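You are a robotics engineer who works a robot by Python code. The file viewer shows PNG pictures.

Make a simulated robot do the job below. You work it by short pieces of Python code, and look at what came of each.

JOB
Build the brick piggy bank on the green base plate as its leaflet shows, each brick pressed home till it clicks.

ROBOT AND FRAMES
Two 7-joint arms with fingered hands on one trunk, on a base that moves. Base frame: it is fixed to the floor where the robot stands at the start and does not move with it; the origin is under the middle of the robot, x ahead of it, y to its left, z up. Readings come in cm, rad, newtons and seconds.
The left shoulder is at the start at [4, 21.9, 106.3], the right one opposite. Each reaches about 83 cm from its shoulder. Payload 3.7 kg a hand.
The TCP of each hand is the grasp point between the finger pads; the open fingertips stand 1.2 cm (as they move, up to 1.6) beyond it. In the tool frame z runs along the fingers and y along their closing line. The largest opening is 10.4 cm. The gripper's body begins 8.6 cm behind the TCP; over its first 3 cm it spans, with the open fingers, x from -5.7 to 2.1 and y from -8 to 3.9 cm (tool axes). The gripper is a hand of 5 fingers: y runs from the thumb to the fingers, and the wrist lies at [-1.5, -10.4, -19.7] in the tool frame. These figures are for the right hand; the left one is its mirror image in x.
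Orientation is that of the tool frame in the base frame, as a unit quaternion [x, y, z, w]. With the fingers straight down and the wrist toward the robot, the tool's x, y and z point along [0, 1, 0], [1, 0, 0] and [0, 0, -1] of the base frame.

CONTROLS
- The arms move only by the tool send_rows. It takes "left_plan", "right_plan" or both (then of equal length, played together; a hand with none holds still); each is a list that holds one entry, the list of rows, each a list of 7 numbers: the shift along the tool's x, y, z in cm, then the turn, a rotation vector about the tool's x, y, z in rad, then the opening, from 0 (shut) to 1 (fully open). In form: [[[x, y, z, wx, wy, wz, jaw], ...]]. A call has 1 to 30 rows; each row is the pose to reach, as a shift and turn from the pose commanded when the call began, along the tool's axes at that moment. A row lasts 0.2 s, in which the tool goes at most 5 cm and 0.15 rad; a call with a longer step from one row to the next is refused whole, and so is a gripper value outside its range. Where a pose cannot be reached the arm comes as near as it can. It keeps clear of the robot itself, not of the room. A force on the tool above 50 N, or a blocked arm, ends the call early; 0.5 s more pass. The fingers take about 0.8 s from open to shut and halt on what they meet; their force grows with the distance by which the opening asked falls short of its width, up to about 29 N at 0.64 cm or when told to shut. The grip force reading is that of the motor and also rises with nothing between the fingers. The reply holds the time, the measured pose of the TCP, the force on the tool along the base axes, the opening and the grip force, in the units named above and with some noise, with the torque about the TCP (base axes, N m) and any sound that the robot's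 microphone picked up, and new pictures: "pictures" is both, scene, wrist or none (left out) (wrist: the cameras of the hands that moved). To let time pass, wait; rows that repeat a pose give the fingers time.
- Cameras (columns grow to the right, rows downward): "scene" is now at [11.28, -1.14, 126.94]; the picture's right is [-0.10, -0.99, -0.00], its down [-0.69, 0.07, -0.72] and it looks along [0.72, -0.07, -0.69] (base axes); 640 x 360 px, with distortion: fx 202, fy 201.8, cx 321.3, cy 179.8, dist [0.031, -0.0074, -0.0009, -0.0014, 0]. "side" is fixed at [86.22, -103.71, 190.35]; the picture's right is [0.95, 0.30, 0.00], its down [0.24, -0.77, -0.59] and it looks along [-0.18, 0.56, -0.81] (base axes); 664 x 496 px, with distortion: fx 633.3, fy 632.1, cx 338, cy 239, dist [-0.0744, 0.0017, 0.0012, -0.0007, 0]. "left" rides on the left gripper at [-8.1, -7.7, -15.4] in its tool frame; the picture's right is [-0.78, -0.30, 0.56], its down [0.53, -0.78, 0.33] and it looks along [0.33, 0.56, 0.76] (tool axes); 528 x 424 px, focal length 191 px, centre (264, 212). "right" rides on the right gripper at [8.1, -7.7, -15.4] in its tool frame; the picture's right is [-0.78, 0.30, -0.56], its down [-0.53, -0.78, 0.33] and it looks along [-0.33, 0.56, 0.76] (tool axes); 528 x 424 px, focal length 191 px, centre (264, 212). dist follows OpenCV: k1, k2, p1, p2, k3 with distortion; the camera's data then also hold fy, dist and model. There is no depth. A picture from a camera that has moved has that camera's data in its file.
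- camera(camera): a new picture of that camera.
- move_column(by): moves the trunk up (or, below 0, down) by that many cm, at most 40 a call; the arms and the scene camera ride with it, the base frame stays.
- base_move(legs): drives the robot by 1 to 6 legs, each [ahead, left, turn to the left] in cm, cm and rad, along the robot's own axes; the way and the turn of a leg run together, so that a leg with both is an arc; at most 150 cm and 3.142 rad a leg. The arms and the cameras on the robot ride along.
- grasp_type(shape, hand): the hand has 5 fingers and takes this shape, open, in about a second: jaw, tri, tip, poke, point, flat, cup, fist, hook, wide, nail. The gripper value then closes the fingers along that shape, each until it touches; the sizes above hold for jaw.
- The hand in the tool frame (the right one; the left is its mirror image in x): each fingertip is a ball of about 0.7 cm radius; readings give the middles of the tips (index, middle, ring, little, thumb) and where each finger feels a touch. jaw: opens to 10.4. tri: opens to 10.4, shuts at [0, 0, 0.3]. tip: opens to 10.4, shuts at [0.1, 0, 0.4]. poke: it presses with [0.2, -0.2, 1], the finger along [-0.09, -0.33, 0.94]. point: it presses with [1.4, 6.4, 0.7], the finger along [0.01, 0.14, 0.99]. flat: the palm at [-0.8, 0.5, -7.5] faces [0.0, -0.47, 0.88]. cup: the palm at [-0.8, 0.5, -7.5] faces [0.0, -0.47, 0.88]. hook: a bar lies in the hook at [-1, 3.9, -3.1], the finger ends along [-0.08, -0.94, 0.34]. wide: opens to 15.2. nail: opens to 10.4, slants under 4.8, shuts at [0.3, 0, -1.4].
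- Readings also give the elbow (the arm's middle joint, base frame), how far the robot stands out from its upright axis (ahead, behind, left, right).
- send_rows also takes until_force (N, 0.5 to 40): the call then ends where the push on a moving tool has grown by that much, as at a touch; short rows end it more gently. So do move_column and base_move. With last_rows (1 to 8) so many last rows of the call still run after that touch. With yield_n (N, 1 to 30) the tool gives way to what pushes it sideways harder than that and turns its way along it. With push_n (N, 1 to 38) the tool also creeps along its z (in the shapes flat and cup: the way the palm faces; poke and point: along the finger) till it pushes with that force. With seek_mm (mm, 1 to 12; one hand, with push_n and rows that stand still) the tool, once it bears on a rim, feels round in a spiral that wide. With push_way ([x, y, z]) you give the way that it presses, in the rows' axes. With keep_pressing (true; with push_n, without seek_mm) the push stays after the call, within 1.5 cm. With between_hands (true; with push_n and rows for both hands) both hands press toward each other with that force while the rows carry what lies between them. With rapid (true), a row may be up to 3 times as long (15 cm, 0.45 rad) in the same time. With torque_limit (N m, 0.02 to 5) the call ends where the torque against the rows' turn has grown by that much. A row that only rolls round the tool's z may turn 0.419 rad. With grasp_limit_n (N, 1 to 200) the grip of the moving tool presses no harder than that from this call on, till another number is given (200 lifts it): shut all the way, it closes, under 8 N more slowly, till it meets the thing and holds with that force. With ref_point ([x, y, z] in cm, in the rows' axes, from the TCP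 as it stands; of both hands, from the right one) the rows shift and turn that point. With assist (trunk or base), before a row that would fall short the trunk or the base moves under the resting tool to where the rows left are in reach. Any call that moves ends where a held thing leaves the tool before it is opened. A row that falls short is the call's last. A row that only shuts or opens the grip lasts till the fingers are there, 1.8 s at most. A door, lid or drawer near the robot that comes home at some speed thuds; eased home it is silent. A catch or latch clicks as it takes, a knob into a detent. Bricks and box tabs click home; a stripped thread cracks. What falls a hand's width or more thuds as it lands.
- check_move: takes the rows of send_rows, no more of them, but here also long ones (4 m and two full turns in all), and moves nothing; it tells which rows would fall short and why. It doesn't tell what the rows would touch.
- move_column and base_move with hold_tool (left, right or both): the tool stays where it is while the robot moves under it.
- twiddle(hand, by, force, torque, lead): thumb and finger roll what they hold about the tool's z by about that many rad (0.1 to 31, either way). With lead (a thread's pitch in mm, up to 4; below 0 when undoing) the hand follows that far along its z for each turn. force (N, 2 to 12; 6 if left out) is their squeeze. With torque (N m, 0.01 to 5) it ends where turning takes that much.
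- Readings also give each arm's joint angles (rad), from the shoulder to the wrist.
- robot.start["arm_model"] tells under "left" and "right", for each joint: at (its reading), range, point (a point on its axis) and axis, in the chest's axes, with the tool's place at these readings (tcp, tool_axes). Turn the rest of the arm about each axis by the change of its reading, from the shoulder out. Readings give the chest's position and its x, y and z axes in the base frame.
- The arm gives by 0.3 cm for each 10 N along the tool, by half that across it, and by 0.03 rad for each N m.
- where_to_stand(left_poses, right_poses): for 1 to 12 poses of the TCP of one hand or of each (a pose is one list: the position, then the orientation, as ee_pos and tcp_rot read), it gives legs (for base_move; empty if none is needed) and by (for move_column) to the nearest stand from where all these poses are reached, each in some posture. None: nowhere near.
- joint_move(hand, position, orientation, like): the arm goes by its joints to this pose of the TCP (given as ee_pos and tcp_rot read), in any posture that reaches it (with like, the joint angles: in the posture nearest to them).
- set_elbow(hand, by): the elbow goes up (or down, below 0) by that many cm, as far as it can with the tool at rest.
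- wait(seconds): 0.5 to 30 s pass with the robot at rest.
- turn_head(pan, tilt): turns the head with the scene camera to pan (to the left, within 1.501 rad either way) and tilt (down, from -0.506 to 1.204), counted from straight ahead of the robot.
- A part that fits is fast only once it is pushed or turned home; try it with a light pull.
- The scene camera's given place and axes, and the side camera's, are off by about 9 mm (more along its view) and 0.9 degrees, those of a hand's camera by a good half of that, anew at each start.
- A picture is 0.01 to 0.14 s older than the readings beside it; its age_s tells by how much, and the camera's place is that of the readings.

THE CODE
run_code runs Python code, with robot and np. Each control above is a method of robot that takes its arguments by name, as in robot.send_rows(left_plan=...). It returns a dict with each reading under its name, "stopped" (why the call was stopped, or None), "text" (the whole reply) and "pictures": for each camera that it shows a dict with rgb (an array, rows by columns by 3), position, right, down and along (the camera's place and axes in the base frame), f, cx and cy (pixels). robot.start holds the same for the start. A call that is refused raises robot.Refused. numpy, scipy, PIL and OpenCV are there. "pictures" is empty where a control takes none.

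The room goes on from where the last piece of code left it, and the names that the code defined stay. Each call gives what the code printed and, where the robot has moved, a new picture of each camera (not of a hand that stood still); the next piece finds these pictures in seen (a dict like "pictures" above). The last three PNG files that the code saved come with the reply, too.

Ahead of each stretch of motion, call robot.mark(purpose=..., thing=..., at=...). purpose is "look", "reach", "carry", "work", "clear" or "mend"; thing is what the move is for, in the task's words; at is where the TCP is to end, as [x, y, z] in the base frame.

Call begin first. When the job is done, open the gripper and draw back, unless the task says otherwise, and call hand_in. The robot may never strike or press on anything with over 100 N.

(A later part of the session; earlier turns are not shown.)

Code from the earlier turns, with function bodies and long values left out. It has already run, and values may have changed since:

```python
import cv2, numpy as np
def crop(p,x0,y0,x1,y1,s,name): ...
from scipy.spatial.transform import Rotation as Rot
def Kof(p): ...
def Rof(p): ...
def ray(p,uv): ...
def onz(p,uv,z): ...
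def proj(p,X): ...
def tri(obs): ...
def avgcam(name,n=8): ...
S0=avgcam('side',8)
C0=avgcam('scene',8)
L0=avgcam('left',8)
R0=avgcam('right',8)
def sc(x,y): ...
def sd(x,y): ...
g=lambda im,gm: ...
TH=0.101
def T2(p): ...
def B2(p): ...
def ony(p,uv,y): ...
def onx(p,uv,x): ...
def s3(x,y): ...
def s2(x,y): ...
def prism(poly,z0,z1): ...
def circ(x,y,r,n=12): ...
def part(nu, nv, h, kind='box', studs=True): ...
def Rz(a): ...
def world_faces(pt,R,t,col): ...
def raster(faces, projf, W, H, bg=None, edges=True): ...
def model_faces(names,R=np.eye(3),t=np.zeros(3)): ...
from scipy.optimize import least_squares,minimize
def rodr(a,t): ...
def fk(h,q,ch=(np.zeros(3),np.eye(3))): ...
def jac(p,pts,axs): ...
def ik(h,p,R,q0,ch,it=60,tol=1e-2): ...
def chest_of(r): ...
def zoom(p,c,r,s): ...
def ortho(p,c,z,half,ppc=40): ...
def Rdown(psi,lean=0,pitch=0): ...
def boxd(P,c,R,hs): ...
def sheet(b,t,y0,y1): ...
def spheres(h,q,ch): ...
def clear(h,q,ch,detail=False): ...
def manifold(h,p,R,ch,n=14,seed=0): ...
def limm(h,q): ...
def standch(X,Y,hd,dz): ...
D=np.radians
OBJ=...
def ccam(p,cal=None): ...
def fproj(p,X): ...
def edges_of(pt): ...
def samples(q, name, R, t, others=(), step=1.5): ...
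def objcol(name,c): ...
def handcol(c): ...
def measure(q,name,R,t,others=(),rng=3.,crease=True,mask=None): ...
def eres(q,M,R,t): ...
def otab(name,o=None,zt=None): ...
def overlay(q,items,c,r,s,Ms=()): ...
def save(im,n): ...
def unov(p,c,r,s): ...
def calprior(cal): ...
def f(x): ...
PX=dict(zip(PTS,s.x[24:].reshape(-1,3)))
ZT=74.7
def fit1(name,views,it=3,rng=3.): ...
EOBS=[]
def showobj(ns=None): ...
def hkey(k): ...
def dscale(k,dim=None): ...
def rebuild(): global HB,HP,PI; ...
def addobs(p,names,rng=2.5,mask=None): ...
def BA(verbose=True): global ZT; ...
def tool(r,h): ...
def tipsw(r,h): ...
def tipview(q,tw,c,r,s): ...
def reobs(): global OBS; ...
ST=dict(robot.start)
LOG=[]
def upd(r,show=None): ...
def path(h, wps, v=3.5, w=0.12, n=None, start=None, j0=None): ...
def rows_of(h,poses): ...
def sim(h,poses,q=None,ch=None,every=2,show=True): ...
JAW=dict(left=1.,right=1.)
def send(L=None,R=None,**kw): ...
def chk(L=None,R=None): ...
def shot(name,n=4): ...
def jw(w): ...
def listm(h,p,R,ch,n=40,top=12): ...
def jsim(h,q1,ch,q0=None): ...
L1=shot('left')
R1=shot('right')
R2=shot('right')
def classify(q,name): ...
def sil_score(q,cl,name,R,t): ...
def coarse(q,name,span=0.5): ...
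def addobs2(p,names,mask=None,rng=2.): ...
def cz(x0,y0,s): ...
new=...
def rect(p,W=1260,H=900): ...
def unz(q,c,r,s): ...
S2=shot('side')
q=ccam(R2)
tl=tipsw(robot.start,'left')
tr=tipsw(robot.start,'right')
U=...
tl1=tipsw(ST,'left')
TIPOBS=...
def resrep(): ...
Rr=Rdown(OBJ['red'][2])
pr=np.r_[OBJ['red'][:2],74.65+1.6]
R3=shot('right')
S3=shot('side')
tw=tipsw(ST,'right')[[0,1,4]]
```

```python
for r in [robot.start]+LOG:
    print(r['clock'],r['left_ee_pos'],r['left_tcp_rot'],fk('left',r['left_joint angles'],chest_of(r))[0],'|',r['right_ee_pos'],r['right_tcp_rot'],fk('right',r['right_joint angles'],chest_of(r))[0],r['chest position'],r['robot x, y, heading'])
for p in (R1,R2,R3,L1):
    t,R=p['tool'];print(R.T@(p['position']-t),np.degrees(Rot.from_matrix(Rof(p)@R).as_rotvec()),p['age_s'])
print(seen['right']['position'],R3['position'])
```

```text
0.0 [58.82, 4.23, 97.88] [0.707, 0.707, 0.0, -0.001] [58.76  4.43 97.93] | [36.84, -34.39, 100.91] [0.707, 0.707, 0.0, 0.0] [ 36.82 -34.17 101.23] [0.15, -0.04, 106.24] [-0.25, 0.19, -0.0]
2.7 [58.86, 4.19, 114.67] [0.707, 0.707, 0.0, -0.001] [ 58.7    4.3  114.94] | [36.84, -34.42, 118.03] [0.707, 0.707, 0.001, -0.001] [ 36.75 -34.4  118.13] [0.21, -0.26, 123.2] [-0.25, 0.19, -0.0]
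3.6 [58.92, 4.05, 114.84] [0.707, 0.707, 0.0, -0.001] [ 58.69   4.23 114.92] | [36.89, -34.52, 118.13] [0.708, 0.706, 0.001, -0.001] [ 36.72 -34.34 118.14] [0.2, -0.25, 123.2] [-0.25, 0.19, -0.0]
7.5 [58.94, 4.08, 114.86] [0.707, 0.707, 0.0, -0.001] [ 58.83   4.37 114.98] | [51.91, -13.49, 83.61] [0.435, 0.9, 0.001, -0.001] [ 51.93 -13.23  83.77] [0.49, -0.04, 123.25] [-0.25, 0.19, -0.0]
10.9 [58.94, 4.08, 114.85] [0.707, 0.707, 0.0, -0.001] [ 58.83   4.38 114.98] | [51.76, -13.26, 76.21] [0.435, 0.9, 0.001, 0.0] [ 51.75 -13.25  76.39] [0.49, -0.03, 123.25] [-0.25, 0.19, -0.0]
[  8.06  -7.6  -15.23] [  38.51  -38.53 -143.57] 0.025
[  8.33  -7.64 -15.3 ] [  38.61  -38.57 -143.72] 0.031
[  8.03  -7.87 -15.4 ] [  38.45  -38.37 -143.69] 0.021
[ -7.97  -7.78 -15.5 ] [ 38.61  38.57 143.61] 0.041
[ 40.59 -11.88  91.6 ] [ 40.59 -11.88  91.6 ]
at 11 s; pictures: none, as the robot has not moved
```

```python
L0['tool']=tool(robot.start,'left');R0['tool']=tool(robot.start,'right')
Mx=np.diag([-1,1,1.])
RC={'right':Rot.from_matrix([Rof(p)@p['tool'][1] for p in (R0,R1,R2,R3)]+[Mx@Rof(p)@p['tool'][1]@Mx for p in (L0,L1)]).mean().as_matrix()};RC['left']=Mx@RC['right']@Mx
TC={'right':np.array([8.09,-7.72,-15.4]),'left':np.array([-8.09,-7.72,-15.4])};print(RC['right']*100)
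def camtool(p):
    h=p['name'];R=Rof(p).T@RC[h];return np.array(p['position'])-R@TC[h],R
for p in (R0,R1,R2,R3,L0,L1): t,R=camtool(p);print(t,t-p['tool'][0],np.degrees(Rot.from_matrix(R@p['tool'][1].T).as_rotvec()))
src=[R2,R2,R2,R2,L0,L1,L1,L1,L0,L0,R0,L0]
for i,p in enumerate(src):
    a,X,uv,sg=TIPOBS[i];t,R=camtool(p);TIPOBS[i]=(a,R@(p['tool'][1].T@(X-p['tool'][0]))+t,uv,sg)
t,R=camtool(R3);u=unz(ccam(R3),pr,60,6);tw=R3['tips']@R.T+t
TIPOBS+=[(R3,tw[0],u(378,150),1.),(R3,tw[1],u(441,197),1.),(R3,tw[4],u(255,590),1.5)]
u=unz(ccam(S3),pr,30,12);TIPOBS+=[(S3,tw[4],u(175,443),.6)]
BA();showobj(['red','ear1','green']);print([T2(PX[k]) for k in new]);reobs()
for p,X,uv,sg in TIPOBS: print(p['name'],fproj(ccam(p),X[None])[0][0]-uv)
resrep()
print('red in tool',R.T@(otab('red')[1]-t))
```

```text
[[-77.66  29.63 -55.6 ]
 [-53.46 -77.68  33.28]
 [-33.33  55.57  76.16]]
[ 36.85 -34.34 101.05] [0.01 0.05 0.14] [-0.03  0.01 -0.01]
[ 37.02 -34.54 117.96] [ 0.13 -0.02 -0.17] [-0.01 -0.02  0.07]
[ 51.83 -13.26  83.53] [-0.08  0.23 -0.08] [ 0.04 -0.06 -0.1 ]
[ 51.65 -13.41  76.19] [-0.11 -0.15 -0.02] [-0.04  0.11 -0.02]
[58.79  4.3  97.88] [-0.03  0.07  0.  ] [-0.04  0.03 -0.05]
[ 58.88   4.18 114.96] [-0.04  0.13  0.12] [ 0.04 -0.07 -0.  ]
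left [-0.22  0.05  0.18] [ 1.05 -0.16  0.01] sd [0.05 0.05 0.06] [0.08 0.07 0.07]
right [ 0.05  0.36 -0.65] [-0.09  0.42  0.23] sd [0.04 0.05 0.07] [0.09 0.04 0.06]
side [-0.26  0.26 -0.22] [-0.91  0.39  0.37] sd [0.29 0.28 0.2 ] [0.11 0.12 0.09]
scene [ 0.16 -0.53  0.38] [-0.36 -0.44 -0.55] sd [0.12 0.14 0.09] [0.12 0.1  0.07]
ZT 74.78 +- 0.07 rms 0.54 {'pi': 1.56, 'hb': 1.795, 'hp': 0.773, 'hg': 0.407} [0.   0.02 0.14 0.07]
red [ 51.62 -13.48] 38.7
ear1 [ 59.52 -11.71] 168.4
green [ 59.64 -47.41] -84.4
[array([ 98.74,  44.65, 121.99]), array([ 99.27,  40.37, 121.95]), array([ 99.63,  40.34, 116.29]), array([ 99.23,  44.52, 116.34])]
edge 42.482032563785275 back 99.28721446680144 leaf 64.88671395282526 79.82235925799662 [ 79.41 -11.03 101.3 ] [ 80.24 -52.98 101.1 ] fs [ 93.33 -56.73 101.18]
right [-0.06 -2.14]
right [0.48 1.56]
right [-0.07  0.8 ]
side [-0.72 -0.64]
left [ 0.33 -0.72]
left [-0.06  0.56]
left [-0.28  0.03]
left [-0.41  0.64]
side [-0.45 -0.3 ]
side [ 0.16 -0.56]
scene [-0.14 -0.2 ]
scene [0.55 0.53]
right [-0.63  0.88]
right [0.23 0.71]
right [0.82 0.51]
side [-0.06 -1.01]
side [  86. -104.  190.] green 102 shift,grow [ 0.19  0.2  -0.01] 0.25
side [  86. -104.  190.] A 24 shift,grow [-0.02  0.47 -0.13] 0.18
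side [  86. -104.  190.] B 34 shift,grow [-0.11  0.04 -0.11] 0.15
side [  86. -104.  190.] C 70 shift,grow [-0.03  0.   -0.26] 0.32
side [  86. -104.  190.] belly 70 shift,grow [ 0.18 -0.24  0.13] 0.17
side [  86. -104.  190.] red 37 shift,grow [-0.02  0.09 -0.13] 0.14
side [  86. -104.  190.] a14 38 shift,grow [0.37 0.1  0.03] 0.19
side [  86. -104.  190.] b14 20 shift,grow [-0.01 -0.13 -0.13] 0.12
side [  86. -104.  190.] slope 76 shift,grow [-0.35  0.42 -0.14] 0.15
side [  86. -104.  190.] ear1 11 shift,grow [ 0.72  0.41 -0.13] 0.72
side [  86. -104.  190.] ear2 16 shift,grow [-0.06 -0.06  0.04] 0.1
side [  86. -104.  190.] black1 21 shift,grow [-0.06 -0.03  0.02] 0.14
side [  86. -104.  190.] black2 23 shift,grow [ 0.03 -0.12 -0.02] 0.08
left [ 51.  -4. 113.] red 117 shift,grow [-0.29 -0.47 -0.04] 0.34
left [ 51.  -4. 113.] ear1 36 shift,grow [-0.19  0.09  0.21] 0.28
left [ 51.  -4. 113.] B 29 shift,grow [-0.12 -0.22 -0.06] 0.26
right [ 29. -26. 116.] red 45 shift,grow [0.26 0.16 0.13] 0.27
right [ 29. -26. 116.] ear1 16 shift,grow [0.43 0.72 0.2 ] 0.67
right [ 29. -26. 116.] green 51 shift,grow [-0.3  -0.67  0.53] 0.25
right [ 29. -26. 116.] ear2 8 shift,grow [ 0.03 -0.34  0.16] 0.18
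right [ 29. -26. 116.] A 38 shift,grow [-0.22 -0.52  0.01] 0.23
scene [ 11.  -1. 127.] red 16 shift,grow [ 0.12  0.12 -0.03] 0.08
scene [ 11.  -1. 127.] green 38 shift,grow [-0.25  0.19 -0.05] 0.22
scene [ 11.  -1. 127.] C 19 shift,grow [ 0.    0.   -0.18] 0.2
scene [ 11.  -1. 127.] a14 10 shift,grow [ 0.03  0.05 -0.01] 0.43
scene [ 11.  -1. 127.] slope 13 shift,grow [0.09 0.41 0.3 ] 0.57
scene [ 11.  -1. 127.] black1 11 shift,grow [ 0.06 -0.22  0.06] 0.12
right [ 41. -12.  99.] red 103 shift,grow [-0.14  0.17 -0.07] 0.14
right [ 41. -12.  99.] ear1 7 shift,grow [ 0.27 -0.27 -0.11] 0.16
right [ 41. -12.  99.] A 26 shift,grow [-0.22 -0.75  0.17] 0.26
right [ 41. -12.  99.] B 26 shift,grow [-0.48 -0.78 -0.04] 0.26
right [ 29. -26. 133.] red 29 shift,grow [-0.14  0.16  0.2 ] 0.37
right [ 29. -26. 133.] ear1 11 shift,grow [0.23 0.42 0.16] 0.33
right [ 29. -26. 133.] green 47 shift,grow [-0.21 -0.65  0.55] 0.23
right [ 29. -26. 133.] A 27 shift,grow [-0.46 -0.08  0.11] 0.29
left [ 51.  -4. 130.] red 53 shift,grow [-0.06  0.11  0.14] 0.17
left [ 51.  -4. 130.] ear1 21 shift,grow [-0.01  0.18 -0.02] 0.17
left [ 51.  -4. 130.] A 22 shift,grow [ 0.35 -0.16  0.08] 0.14
left [ 51.  -4. 130.] B 24 shift,grow [ 0.16  0.05 -0.14] 0.16
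right [ 41. -12.  92.] red 125 shift,grow [-1.8  -0.69 -0.4 ] 1.15
red in tool [-0.04 -0.07  1.41]
at 11 s; pictures: none, as the robot has not moved
```

```python
def rel(h,rows,**kw):
    r=robot.send_rows(**{h+'_plan':[[[float(x) for x in a] for a in rows]]},**kw);JAW[h]=float(rows[-1][6]);return upd(r,[h])
r=rel('right',[[-.1,0,-.25,0,0,0,jw(5.4)],[-.1,0,-.25,0,0,0,0]])
print(ST['right_fingertips'])
R4=shot('right');t,R=camtool(R4)
keep=list(OBJ['red']);coarse(ccam(R4),'red');print(fit1('red',[ccam(R4)],2,2.)[1]);print(keep,OBJ['red'],R.T@(otab('red')[1]-t))
save(np.hstack([overlay(ccam(R4),[(k,)+otab(k) for k in ['red']],pr,50,7),tipview(ccam(R4),R4['tips'][[0,1,4]]@R.T+t,pr,50,7)]),'a.png');OBJ['red']=keep
```

```text
right p [ 51.82 -13.55  76.58] psi 38.4 z [-0.  0. -1.] w 4.07 g 29.1 F [-0.4, 0.2, 0.1] T [0.02, 0.0, 0.01] 
   q [0.728, 0.632, -1.164, 1.447, 0.866, -0.707, 0.112] elb [22.11, -39.04, 104.16]
stopped: None | clock: 12.4 | right_touch: [[0.96, 2.08, 0.41], [-0.93, 2.07, 0.29], -, -, [0.03, -2.62, 0.3]] | right joints allow a turn about the tool's z of: [2.793, -1.396]
[[0.89, 2.58, 0.4], [-0.93, 2.58, 0.3], [-2.47, -0.66, -5.73], [-3.53, -0.81, -6.27], [-0.02, -3.21, 0.29]]
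0.16601813224167122
[np.float64(51.62168543012231), np.float64(-13.481483628949428), np.float64(0.6761813044119553)] [np.float64(52.046186898957494), np.float64(-13.45597503522817), np.float64(0.6786947432672672)] [-0.15  0.22  1.79]
at 12 s; pictures: scene, right, side, a.png
```

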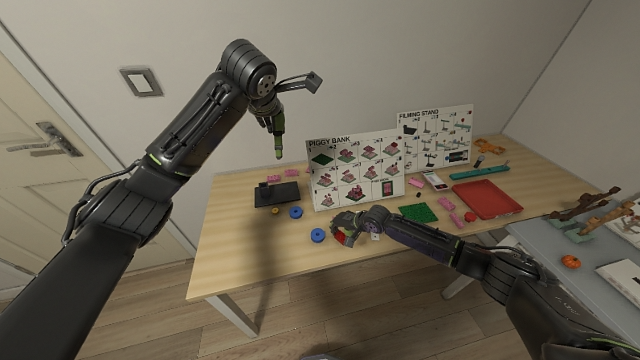

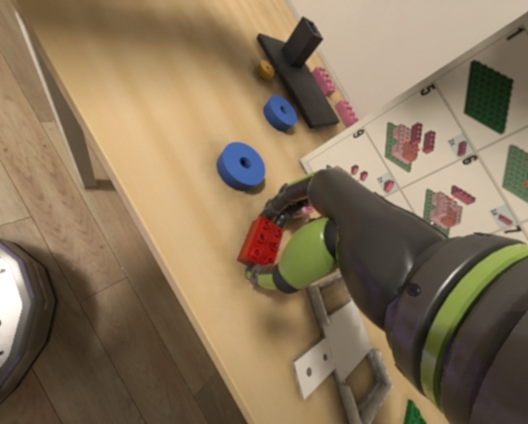

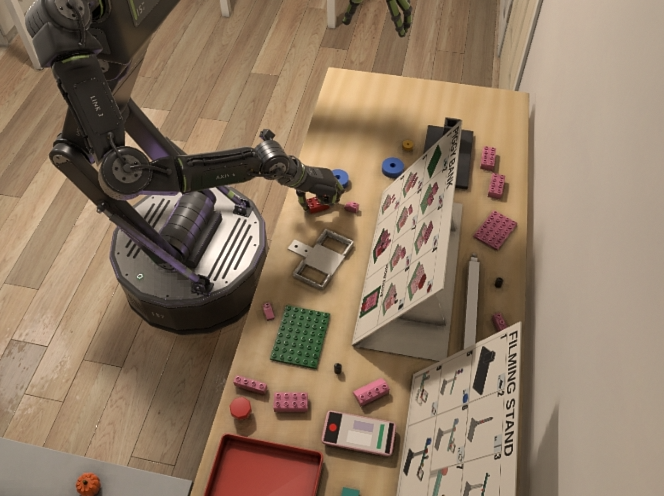

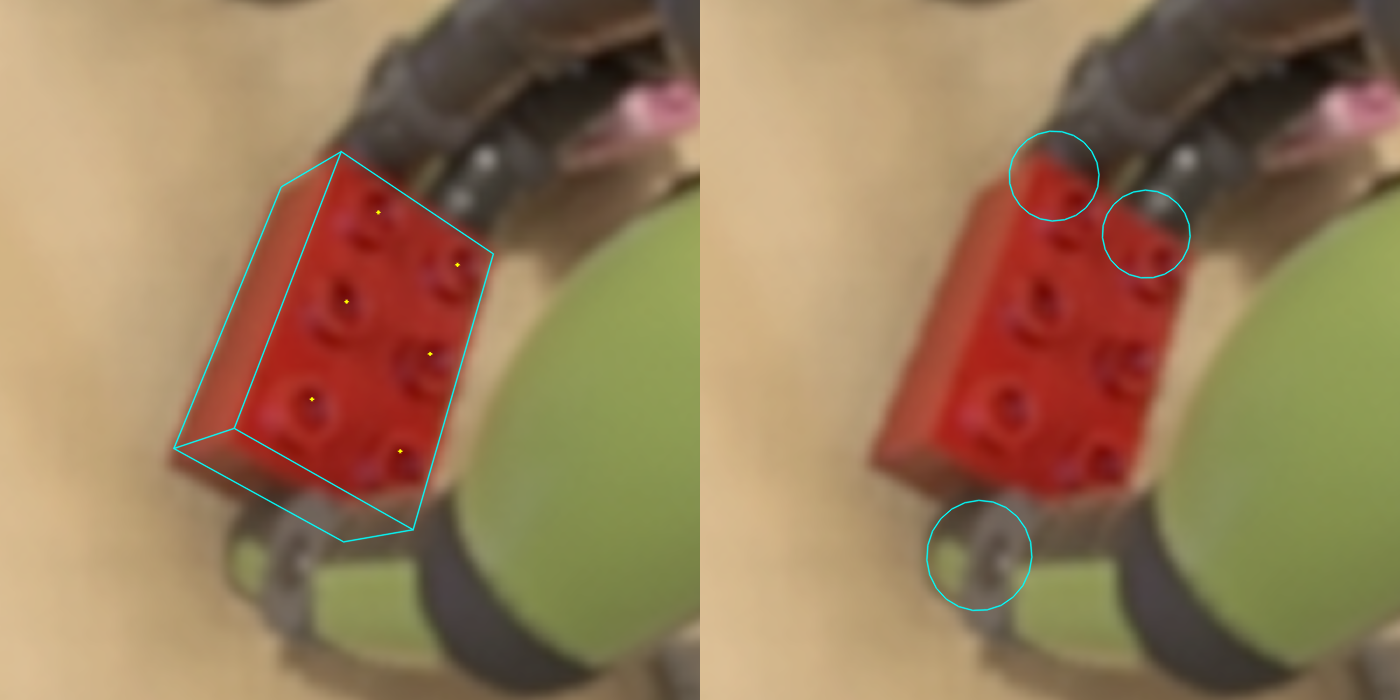

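```python
def toolcam(p,cal=None):
    h=p['name'];q=dict(p);q['position']=TC[h].copy();q['right'],q['down'],q['along']=RC[h];return ccam(q,cal)
def pose6(x,R0_): return Rot.from_rotvec(x[3:]).as_matrix()@R0_,np.array(x[:3])
def fit6(q,name,R,t,sig,others=(),it=3,co=True,mask=None):
    # sig: prior sd of shift (cm) and turn (rad) about q's frame axes
    sig=np.array(sig,float);x0=np.r_[t,0,0,0];x=x0.copy()
    if co:
        cl=classify(q,name);sg=np.minimum(sig,[.5,.5,.5,.1,.1,.1])
        s=minimize(lambda d:-sil_score(q,cl,name,*pose6(x0+d*sg,R))+2*d@d,np.zeros(6),method='Nelder-Mead',options=dict(initial_simplex=np.vstack([-np.ones(6)/4,np.eye(6)*.8]),xatol=.03,fatol=.3));x=x0+s.x*sg
    for i in range(it):
        m=measure(q,name,*pose6(x,R),others=others,rng=2. if i==0 else 1.5,mask=mask)
        if len(m)<5: print('few edges',name);break
        def f(x):
            e=eres(q,m,*pose6(x,R));return np.r_[e/np.sqrt(1+(e/.5)**2)/.25*min(1,np.sqrt(15/len(m))),(x-x0)/sig]
        s=least_squares(f,x);x=s.x
    R2_,t2=pose6(x,R)
    return R2_,t2,m,np.degrees(x[3:]),(np.median(abs(eres(q,m,R2_,t2))) if len(m) else None)
FLIP=np.diag([1,-1,-1.])
def Rhand(a): return Rz(a)@FLIP   # part's x axis at angle a from tool x, studs up (-z)
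q=toolcam(R4)
a=fit6(q,'red',Rhand(np.pi/2),np.array([-.1,-.27,1.65]),[.5,.5,.5,.05,.05,.1]);print(a[1],a[3],a[4],len(a[2]))
b=fit6(toolcam(R3),'red',Rhand(np.pi/2),np.array([-.1,-.07,1.4]),[.5,.5,.5,.005,.005,.1]);print(b[1],b[3],b[4],len(b[2]))
c=fit6(toolcam(R2),'red',Rhand(np.pi/2),np.array([-.1,-.2,8.8]),[.5,.5,.5,.005,.005,.1]);print(c[1],c[3],c[4],len(c[2]))
save(np.hstack([overlay(q,[('red',a[0],a[1])],(0,0,1),50,7,[a[2]]),overlay(toolcam(R3),[('red',b[0],b[1])],(0,0,1),50,7,[b[2]])]),'a.png')
```

```text
[ 0.01 -0.09  1.43] [-1.27  0.23 -1.2 ] 0.10946322794996394 110
[-0.09 -0.18  1.12] [-0.01  0.09 -0.24] 0.1358678967546819 128
[-0.02 -0.34  8.61] [ 0.03  0.04 -0.16] 0.08600295941442268 104
at 12 s; pictures: a.png
```

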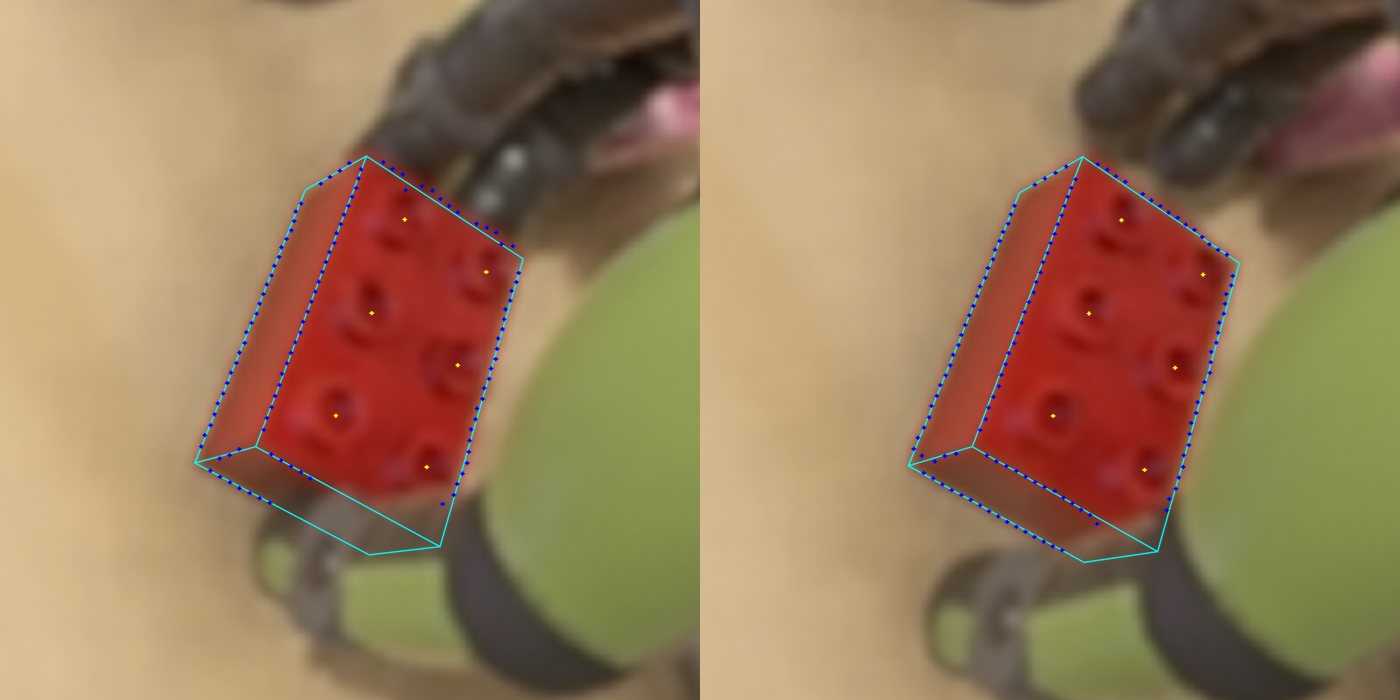

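```python
HELD={'red':(a[0],a[1])}
def nullwalk(h,p,R,q,ch,steps=25,d=0.12):
    out=[q]
    for sgn in (1,-1):
        qq=q.copy();prev=None
        for i in range(steps):
            pp,RR,pts,axs=fk(h,qq,ch);n=np.linalg.svd(jac(pp,pts,axs))[2][-1]
            n=n*(sgn*np.sign(n[2]+1e-9) if prev is None else np.sign(n@prev));prev=n
            qn,e=ik(h,p,R,qq+d*n,ch,it=6,tol=.03)
            if e>.1 or limm(h,qn)<0.03: break
            qq=qn;out.append(qq)
    return out
def best(h,p,R,ch,seeds):
    c=[]
    for s in seeds:
        q,e=ik(h,np.array(p,float),R,s,ch,tol=.03)
        if e<.1: c+=nullwalk(h,np.array(p,float),R,q,ch)
    if not c: return None
    def sc_(q):
        d=clear(h,q,ch,True);return min([v[0] for k,v in d.items() if v[1]<15]+[8,25*limm(h,q)])
    q=max(c,key=sc_);return q,sc_(q)
SEED={'left':[[0.7,0.6,-1.2,1.4,0.8,-1.,0.],[1.2,0.2,-1.9,1.2,0.6,-.6,1.]],'right':[[0.7,0.6,-1.2,1.4,0.9,-.9,0.]]}
def at(k,dz=1.6): return np.r_[OBJ[k][:2],ZT+dz]
GC=at('green',3)
TASK=[('left','b14',at('b14'),Rdown(OBJ['b14'][2],D(8))),('left','black2',at('black2'),Rdown(D(-72))),('left','belly',at('belly',1),Rdown(OBJ['belly'][2],D(8))),('left','B',at('B'),Rdown(D(1))),('left','A',at('A'),Rdown(D(5))),('left','C',at('C'),Rdown(D(-72))),('left','pl-84',GC,Rdown(D(-84))),('left','pl6',GC+[0,0,4],Rdown(D(6))),
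 ('right','pl95',GC,Rdown(D(95))),('right','pl6',GC,Rdown(D(6))),('right','slope',at('slope'),Rdown(D(45))),('right','a14',at('a14'),Rdown(0)),('right','ear2',at('ear2'),Rdown(D(37)))]
for stand in [(38.5,-25,-45,17),(38.5,-20,-50,17),(36,-20,-60,17),(38.5,-29,-50,17)]:
    ch=standch(*stand);print(stand)
    for h,k,p,R in TASK:
        b=best(h,p,R,ch,SEED[h]);print('  ',h,k,b and (b[0],round(b[1],1),clear(h,b[0],ch,True)))
```

```text
(38.5, -25, -45, 17)
   left b14 (array([ 1.37,  0.75, -2.23,  1.49,  0.38, -0.47,  1.38]), 3.9, {'leaf': (3.9, 11), 'strut': (1.9, 26), 'wall': (1.2, 18), 'table': (7.0, 20)})
   left black2 (array([ 1.16,  1.14, -1.97,  1.57,  1.38, -0.16, -0.05]), 8, {'leaf': (5.2, 26), 'strut': (3.9, 26), 'wall': (2.2, 18), 'table': (7.0, 18)})
   left belly (array([ 0.32,  1.4 , -1.12,  1.48,  2.45, -0.62, -2.  ]), 2.1, {'strut': (6.0, 20), 'wall': (2.1, 14), 'table': (6.4, 20)})
   left B (array([-0.31,  1.64, -0.96,  1.94, -0.27, -0.75,  2.48]), 8, {'leaf': (4.2, 26), 'strut': (4.0, 26), 'wall': (5.1, 20), 'table': (7.0, 18)})
   left A (array([ 0.87,  1.74, -2.27,  1.88, -0.55, -0.67,  2.71]), np.float64(7.4), {'leaf': (7.0, 26), 'post': (1.6, 25), 'wall': (7.6, 20), 'table': (7.0, 18)})
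   left C (array([ 1.18, -0.18, -2.06,  1.2 ,  0.58, -0.82,  1.42]), np.float64(5.5), {'leaf': (5.8, 5), 'table': (7.0, 18), 'self': (5.8, 3)})
   left pl-84 (array([ 1.34,  0.03, -2.3 ,  1.85,  0.27, -0.94,  1.76]), 6.2, {'leaf': (6.2, 7)})
   left pl6 (array([ 0.17, -0.32, -1.07,  1.52, -0.69, -2.01,  1.62]), -3.8, {'self': (-3.8, 3)})
   right pl95 (array([ 0.81,  0.62, -1.39,  1.64,  1.6 , -1.24, -1.5 ]), 8, {'leaf': (6.9, 18)})
   right pl6 (array([ 0.35,  0.8 , -1.18,  2.11,  0.33, -0.89,  0.5 ]), 8, {'leaf': (7.2, 20)})
   right slope (array([ 0.86,  0.36, -1.22,  1.12,  1.49, -0.91, -1.  ]), 8, {'leaf': (6.2, 15), 'fs': (3.6, 18), 'table': (7.0, 19)})
   right a14 (array([ 0.33,  1.11, -1.08,  1.95,  0.64, -0.54,  0.32]), 8, {'table': (7.0, 18)})
   right ear2 (array([ 0.38,  1.  , -1.33,  2.15,  0.72, -0.64, -0.18]), 8, {'table': (7.0, 18), 'self': (7.1, 26)})
(38.5, -20, -50, 17)
   left b14 (array([ 1.24,  0.79, -2.01,  1.44,  0.49, -0.54,  1.2 ]), 4.0, {'leaf': (4.0, 11), 'strut': (1.9, 26), 'wall': (1.2, 18), 'table': (7.0, 20)})
   left black2 (array([ 0.93,  1.16, -1.66,  1.57,  1.16, -0.27,  0.14]), 8, {'leaf': (5.2, 26), 'strut': (3.9, 26), 'wall': (2.2, 18), 'table': (7.0, 18)})
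   left belly (array([ 0.52,  1.43, -1.39,  1.54,  2.57, -0.5 , -2.01]), 2.1, {'strut': (6.0, 20), 'wall': (2.1, 14), 'table': (6.4, 20)})
   left B (array([-0.34,  1.61, -0.92,  2.  , -0.2 , -0.86,  2.48]), 8, {'leaf': (4.2, 26), 'strut': (4.0, 26), 'wall': (5.1, 20), 'table': (7.0, 18)})
   left A (array([ 0.81,  1.72, -2.25,  1.96, -0.47, -0.81,  2.72]), np.float64(7.1), {'leaf': (7.0, 26), 'post': (1.6, 25), 'wall': (7.6, 20), 'table': (7.0, 18)})
   left C (array([ 1.11, -0.19, -1.92,  0.99,  0.62, -0.79,  1.25]), 5.1, {'leaf': (6.2, 5), 'table': (7.0, 18), 'self': (5.1, 3)})
   left pl-84 (array([ 1.36,  0.02, -2.27,  1.73,  0.36, -0.87,  1.75]), 7.1, {'leaf': (7.1, 7)})
   left pl6 None
   right pl95 (array([ 0.87,  0.52, -1.36,  1.43,  1.66, -1.35, -1.68]), 8, {'leaf': (6.9, 18)})
   right pl6 (array([ 0.48,  0.79, -1.18,  1.97,  0.57, -0.81,  0.29]), 8, {'leaf': (7.2, 20)})
   right slope (array([ 0.94,  0.18, -1.17,  0.76,  1.6 , -1.02, -1.29]), 8, {'leaf': (6.2, 15), 'fs': (3.6, 18), 'table': (7.0, 19)})
   right a14 (array([ 0.51,  1.01, -1.12,  1.76,  1.  , -0.55, -0.06]), 8, {'table': (7.0, 19)})
   right ear2 (array([ 0.52,  0.97, -1.33,  2.01,  1.08, -0.65, -0.51]), 8, {'table': (7.0, 19)})
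(36, -20, -60, 17)
   left b14 (array([ 1.38,  0.98, -2.27,  1.5 ,  0.32, -0.46,  1.52]), 4.0, {'leaf': (4.0, 11), 'strut': (1.9, 26), 'wall': (1.2, 18), 'table': (7.0, 20)})
   left black2 (array([ 0.58,  1.36, -1.36,  1.58,  1.35, -0.18, -0.04]), 8, {'leaf': (5.2, 26), 'strut': (3.9, 26), 'wall': (2.2, 18), 'table': (7.0, 18)})
   left belly (array([-0.2 ,  1.56, -0.88,  1.49,  0.02,  0.52,  0.64]), 1.2, {'strut': (6.0, 20), 'wall': (1.2, 14), 'table': (6.5, 20)})
   left B (array([ 0.99,  1.74, -2.36,  1.95, -0.32, -0.79,  2.65]), 4.2, {'leaf': (4.2, 14), 'strut': (4.0, 26), 'wall': (5.1, 20), 'table': (7.0, 18)})
   left A None
   left C (array([ 1.3 ,  0.  , -2.16,  1.21,  0.65, -0.75,  1.59]), 8, {'table': (7.0, 18)})
   left pl-84 (array([ 1.36,  0.26, -2.28,  1.85,  0.27, -0.93,  1.82]), 6.8, {'leaf': (6.8, 7)})
   left pl6 (array([ 0.24, -0.27, -0.8 ,  1.53, -0.69, -2.01,  1.62]), -2.7, {'self': (-2.7, 3)})
   right pl95 (array([ 0.95,  0.21, -1.4 ,  1.13,  1.65, -1.44, -1.79]), 8, {'leaf': (6.9, 18)})
   right pl6 (array([ 0.62,  0.53, -1.25,  1.79,  0.68, -0.87,  0.12]), 8, {'leaf': (7.2, 20)})
   right slope None
   right a14 (array([ 0.66,  0.72, -1.17,  1.58,  1.05, -0.7 , -0.22]), 8, {'table': (7.0, 19)})
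   right ear2 (array([ 0.65,  0.72, -1.37,  1.85,  1.17, -0.8 , -0.63]), 8, {'table': (7.0, 19)})
(38.5, -29, -50, 17)
   left b14 (array([ 1.37,  0.99, -2.26,  1.65,  0.19, -0.49,  1.5 ]), 4.2, {'leaf': (4.2, 11), 'strut': (1.9, 26), 'wall': (1.2, 18), 'table': (7.0, 20)})
   left black2 (array([ 0.84,  1.36, -1.68,  1.65,  1.57, -0.14, -0.34]), 8, {'leaf': (5.2, 26), 'strut': (3.9, 26), 'wall': (2.2, 18), 'table': (7.0, 19)})
   left belly (array([-0.59,  1.51, -0.41,  1.48, -0.28,  0.61,  0.76]), 1.4, {'strut': (6.0, 20), 'wall': (1.4, 14), 'table': (6.5, 20)})
   left B (array([ 1.05,  1.77, -2.39,  1.89, -0.48, -0.66,  2.61]), np.float64(4.3), {'leaf': (4.2, 26), 'strut': (4.0, 26), 'wall': (5.1, 20), 'table': (7.0, 18)})
   left A None
   left C (array([ 1.32, -0.09, -2.25,  1.47,  0.5 , -0.87,  1.78]), 7.5, {'leaf': (7.5, 5), 'table': (7.0, 18), 'self': (7.9, 3)})
   left pl-84 (array([ 1.33,  0.14, -2.36,  2.02,  0.15, -1.08,  1.88]), np.float64(5.2), {'leaf': (5.2, 7), 'self': (8.0, 12)})
   left pl6 (array([ 1.19, -0.16, -2.03,  1.73,  0.98, -1.91,  2.93]), np.float64(1.9), {'leaf': (6.3, 5), 'self': (4.1, 13)})
   right pl95 (array([ 0.83,  0.48, -1.45,  1.65,  1.55, -1.23, -1.42]), 8, {'leaf': (6.9, 18)})
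   right pl6 (array([ 0.37,  0.67, -1.25,  2.11,  0.26, -0.98,  0.49]), 8, {'leaf': (7.2, 20)})
   right slope (array([ 0.86,  0.24, -1.28,  1.14,  1.42, -0.9 , -0.92]), 8, {'leaf': (6.2, 15), 'fs': (3.6, 18), 'table': (7.0, 18)})
   right a14 (array([ 0.35,  0.99, -1.12,  2.  ,  0.55, -0.65,  0.33]), 8, {'table': (7.0, 18)})
   right ear2 (array([ 0.39,  0.87, -1.38,  2.16,  0.63, -0.74, -0.14]), 8, {'table': (7.0, 19), 'self': (3.7, 26)})
at 12 s; pictures: none, as the robot has not moved
```

```python
p0,R0_=tool(ST,'right')
PR=path('right',[(p0+[0,0,4],R0_,0),((38,-27,90),Rdown(D(60)),0),((27,-35,94),Rdown(D(85)),0)])
sim('right',PR);chk(None,PR)
def legto(x,y,hd,frac=1.):
    x0,y0,h0=ST['robot x, y, heading'];d=Rz(-h0)@np.array([x-x0,y-y0,0]);th=hd-h0
    v=Rz(-th/2)@d/np.sinc(th/2/np.pi);return [float(v[0]*frac),float(v[1]*frac),float(th*frac)]
SB=B2([38.5,-25,0]);SH=TH+D(-45);print(SB,SH,legto(SB[0],SB[1],SH))
robot.mark(purpose='carry',thing='red snout brick',at=[27,-35,94])
send(R=PR);print(ST['right_touch'])
leg=legto(SB[0],SB[1],SH,0.75)
r=upd(robot.base_move(legs=[leg]),['left','right']);print(leg,r['robot x, y, heading'],r['chest position'],r['stands out'])
print('arc expects',Rz(leg[2]/2)@np.array([leg[0],leg[1],0])*np.sinc(leg[2]/2/np.pi))
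```

```text
right 14 rows; end q [ 0.65  1.75 -1.11  2.07  2.22 -0.93 -1.51] elbow [  2.63 -53.29 127.08] {}
every row is in reach
right fingertips at the last pose, as now bent (base frame): [[26.3, -32.4, 93.6], [28.1, -32.6, 93.7], [29.4, -36.0, 99.7], [30.5, -36.1, 100.3], [26.7, -38.3, 93.7]]
[ 40.82 -20.99   0.  ] -0.6843981633974483 [46.70658887494758, -6.291763045113371, -0.6843981633974483]
right p [ 26.83 -35.01  94.04] psi 85.1 z [ 0.  0. -1.] w 3.44 g 28.8 F [0.4, -0.6, -0.3] T [-0.03, -0.01, 0.04] 
   q [0.656, 1.752, -1.108, 2.084, 2.208, -0.925, -1.494] elb [2.63, -53.57, 127.36]
stopped: None | clock: 15.9 | right_touch: [[0.87, 2.22, 0.37], [-0.96, 2.2, 0.41], -, -, [0.1, -2.63, 0.27]] | right joints allow a turn about the tool's z of: [0.698, -2.618]
[[0.87, 2.22, 0.37], [-0.96, 2.2, 0.41], None, None, [0.1, -2.63, 0.27]]
left p [ 84.84 -38.59 114.91] psi -29.3 z [-0.  0. -1.] w 10.37 g 0.0 F [0.7, -0.7, -0.8] T [-0.01, 0.03, 0.01] 
   q [1.368, 0.185, -0.86, 1.447, 0.654, -1.806, 0.827] elb [74.88, -7.56, 118.15]
right p [ 37.87 -56.91  93.93] psi 55.8 z [-0.  0. -1.] w 3.45 g 29.3 F [0.7, 0.2, -0.5] T [0.01, 0.02, 0.02] 
   q [0.656, 1.751, -1.108, 2.084, 2.204, -0.925, -1.491] elb [7.21, -60.68, 126.75]
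stopped: None | clock: 18.9 | right_touch: [[0.9, 2.18, 0.42], [-0.84, 2.23, 0.37], -, -, [0.0, -2.66, 0.35]]
[35.02994165621068, -4.718822283835029, -0.5132986225480862] [31.63, -12.95, -0.513] [31.63, -13.64, 123.27] [66.6, 28.9, 33.5, 60.1]
arc expects [ 32.33 -13.31   0.  ]
at 19 s; pictures: scene, right, left, side
```

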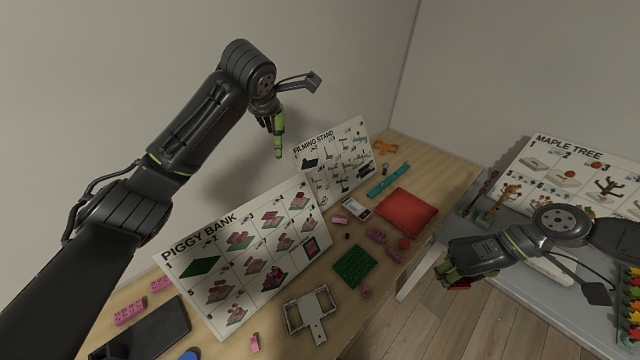

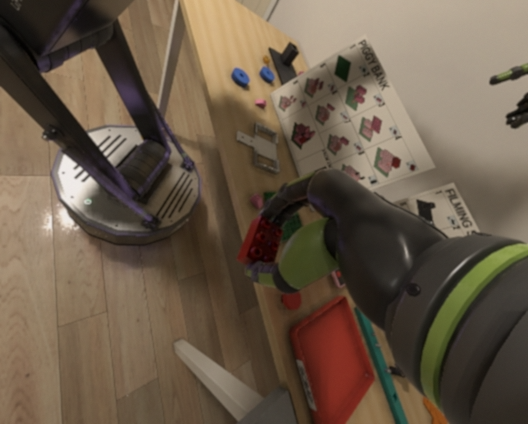

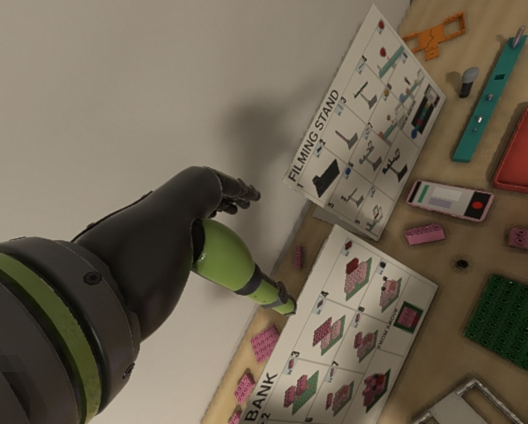

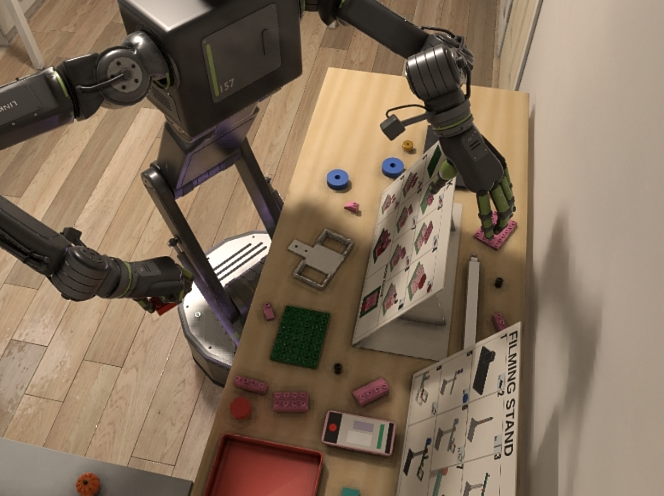

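```python
L5=shot('left');R5=shot('right');S5=shot('side');C5=shot('scene')
print(ST['right_fingertips'])
a=fit6(toolcam(R5),'red',*HELD['red'],[.3,.3,.3,.15,.15,.1]);print(a[1],a[3],a[4],len(a[2]))
im=overlay(toolcam(R5),[('red',a[0],a[1])],(0,0,1),50,7,[a[2]])
save(np.hstack([im,overlay(ccam(L5),[(k,)+otab(k) for k in OBJ if k!='red'],(68,-50,75),87,4)[:696,:696].repeat(1,0)[:696].copy() if False else cv2.resize(overlay(ccam(L5),[(k,)+otab(k) for k in OBJ if k!='red'],(68,-50,75),87,4),(700,700))]),'a.png')
# draw my linkage model into the side picture
def linkpts(x,y,hd):
    P_=[]
    for a_,b_ in [((-24,11,61.5),(-24,-11,61.5)),((0,-9,99),(-24,-9,61.5)),((0,9,99),(-24,9,61.5)),((0,-12,24),(-24,-12,61.5)),((0,12,24),(-24,12,61.5)),((0,9,99),(0,-9,99))]:
        P_.append(np.array([a_,b_],float)@Rz(hd).T+[x,y,0])
    return P_
im=cv2.resize(g(S5['rgb'],.7)[:400,:400],None,fx=3,fy=3,interpolation=cv2.INTER_CUBIC)
for s_ in linkpts(*ST['robot x, y, heading']):
    u=(fproj(ccam(S5),s_)[0]*3+1).astype(int);cv2.line(im,tuple(map(int,u[0])),tuple(map(int,u[1])),(0,255,255),1)
save(im,'b.png')
im=cv2.resize(g(R5['rgb'],.7)[:280,:280],None,fx=4,fy=4,interpolation=cv2.INTER_CUBIC)
for s_ in linkpts(*ST['robot x, y, heading']):
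    u=(fproj(ccam(R5),s_)[0]*4+1.5).astype(int);cv2.line(im,tuple(map(int,u[0])),tuple(map(int,u[1])),(0,255,255),1)
save(im,'c.png')
```

```text
[[0.89, 2.58, 0.4], [-0.82, 2.62, 0.39], [-2.54, -0.44, -6.48], [-3.69, -0.58, -7.07], [0.02, -2.98, 0.29]]
[0.08 0.   1.45] [ 0.18  1.78 -0.14] 0.1351388156660296 99
at 19 s; pictures: a.png, b.png, c.png
```

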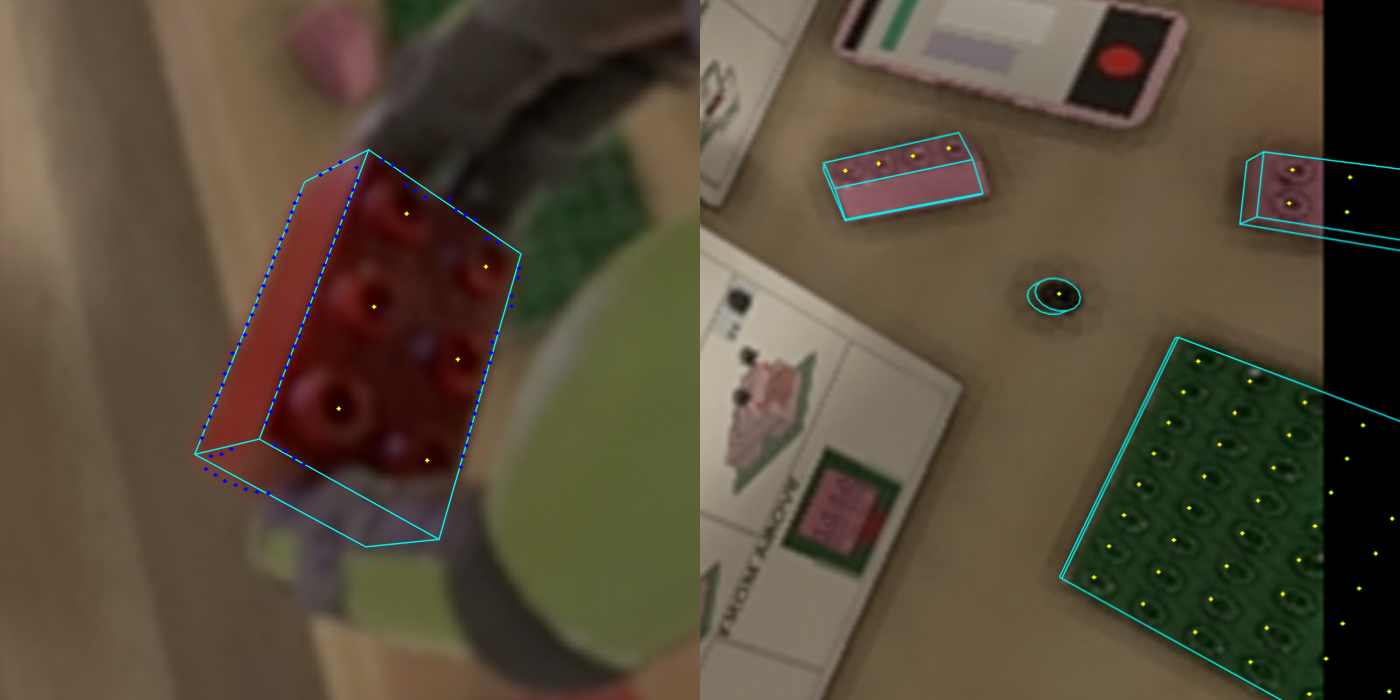

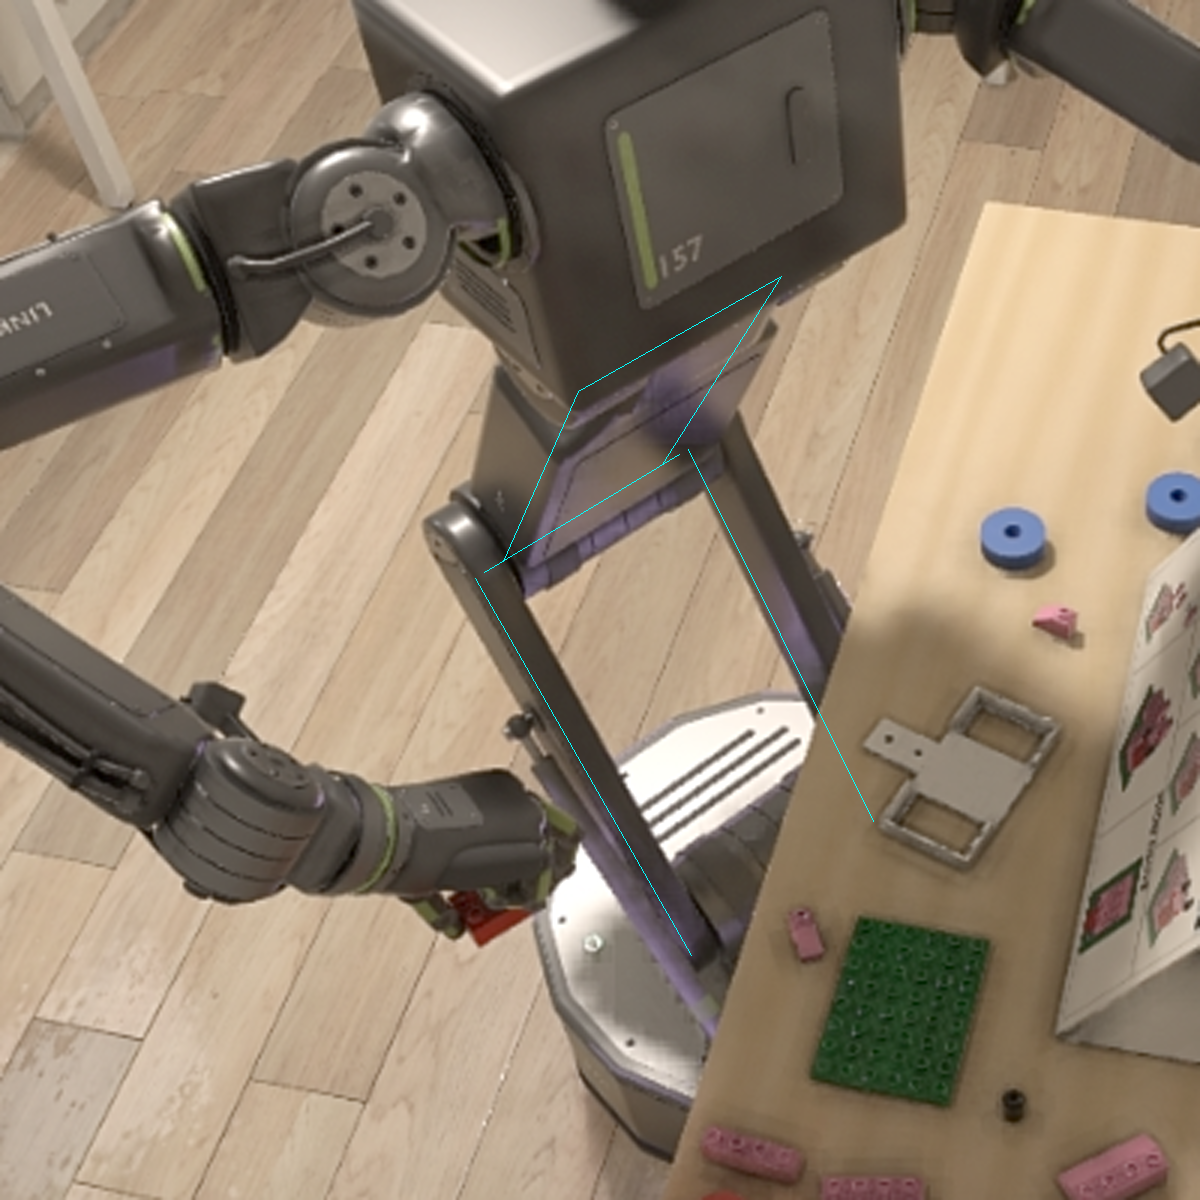

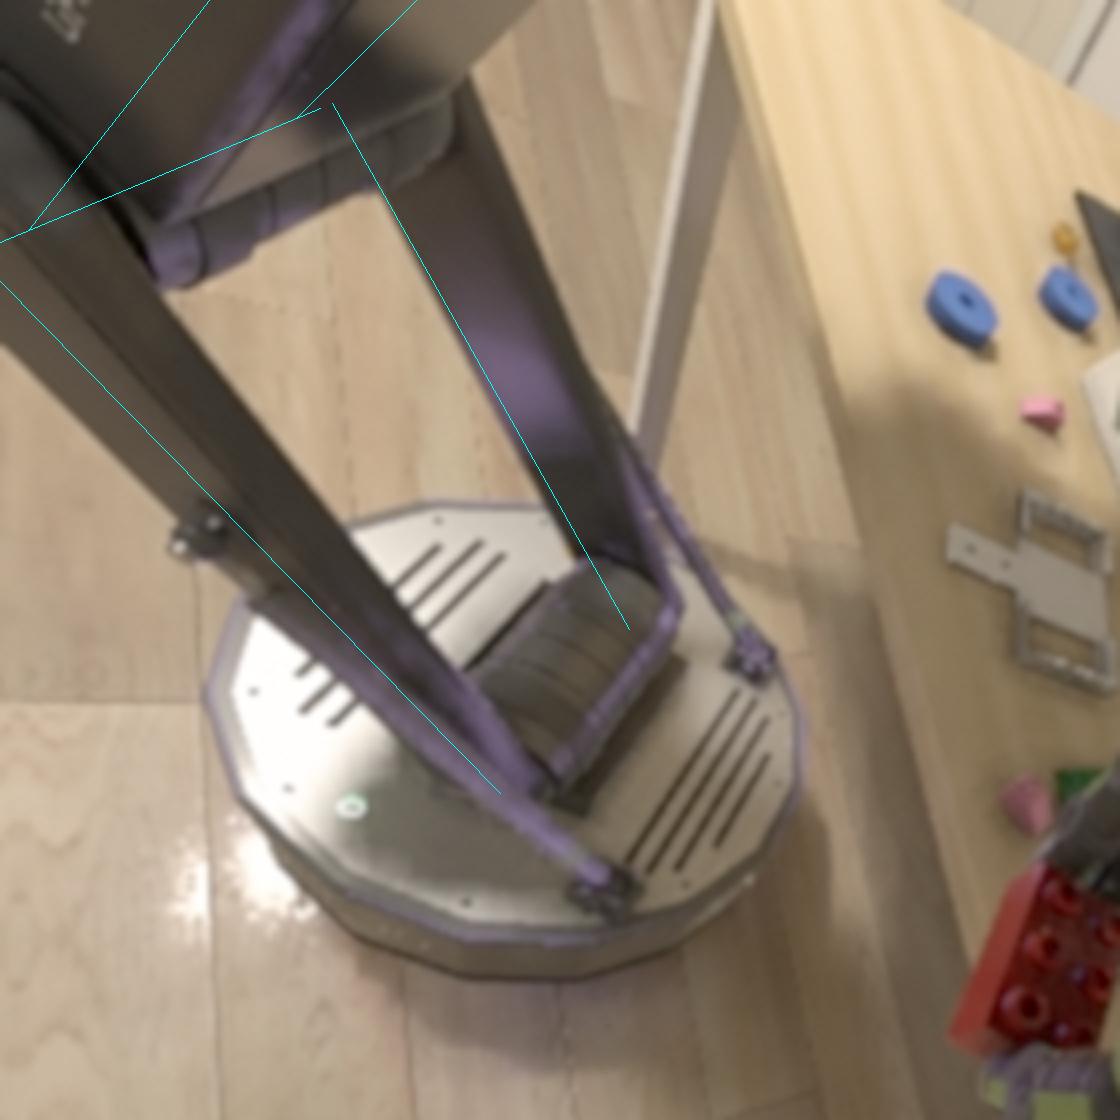

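```python
HELD['red']=(a[0],a[1]);OBJ_red_table=list(OBJ['red'])
print(addobs2(L5,['green','slope','black1','b14','belly','B']))
robot.mark(purpose='reach',thing='pink 2x4 leg brick',at=[float(x) for x in at('C')])
leg=legto(SB[0],SB[1],SH)
r=upd(robot.base_move(legs=[leg],until_force=8),['left','right']);print(leg,r['robot x, y, heading'],r['chest position'],r['stands out'])
upd(robot.grasp_type(shape='tri',hand='left'),['left'])
L6=shot('left',8);R6=shot('right');S6=shot('side',8);C6=shot('scene',8)
```

```text
[('green', 73, [-0.16, 0.1, 0.0]), ('slope', 76, [-0.24, -0.13, -0.02]), ('black1', 19, [-1.07, 0.38, -0.0]), ('b14', 12, [0.06, -0.09, 0.04]), ('belly', 42, [-0.01, -0.04, 0.01]), ('B', 44, [0.19, 0.32, 0.04])]
left p [ 89.06 -55.2  114.85] psi -39.1 z [-0.  0. -1.] w 10.37 g 0.0 F [-0.5, 0.1, -0.3] T [-0.01, -0.02, -0.04] 
   q [1.368, 0.185, -0.86, 1.445, 0.654, -1.806, 0.827] elb [84.3, -23.12, 118.26]
right p [ 39.81 -65.49  93.91] psi 46.0 z [ 0. -0. -1.] w 3.45 g 29.2 F [0.5, 0.3, -0.1] T [0.0, -0.01, 0.01] 
   q [0.656, 1.749, -1.107, 2.082, 2.204, -0.927, -1.489] elb [8.9, -64.07, 126.99]
stopped: None | clock: 22.4 | right_touch: [[0.91, 2.18, 0.44], [-0.85, 2.15, 0.42], -, -, [0.22, -2.62, 0.29]]
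[12.141643688143443, -1.462236317534424, -0.1713981633974483] [40.9, -21.31, -0.683] [41.04, -21.65, 123.25] [66.5, 28.9, 33.5, 60.0]
left p [ 89.03 -55.16 114.88] psi -39.1 z [ 0.  0. -1.] w 10.2 g 0.0 F [-0.2, -0.3, 0.4] T [0.0, -0.02, -0.01] 
   q [1.368, 0.185, -0.86, 1.447, 0.654, -1.806, 0.829] elb [84.3, -23.12, 118.26]
stopped: None | clock: 23.3 | right_touch: [[0.94, 2.22, 0.37], [-0.83, 2.22, 0.39], -, -, [0.07, -2.62, 0.3]]
at 23 s; pictures: scene, right, left, side
```

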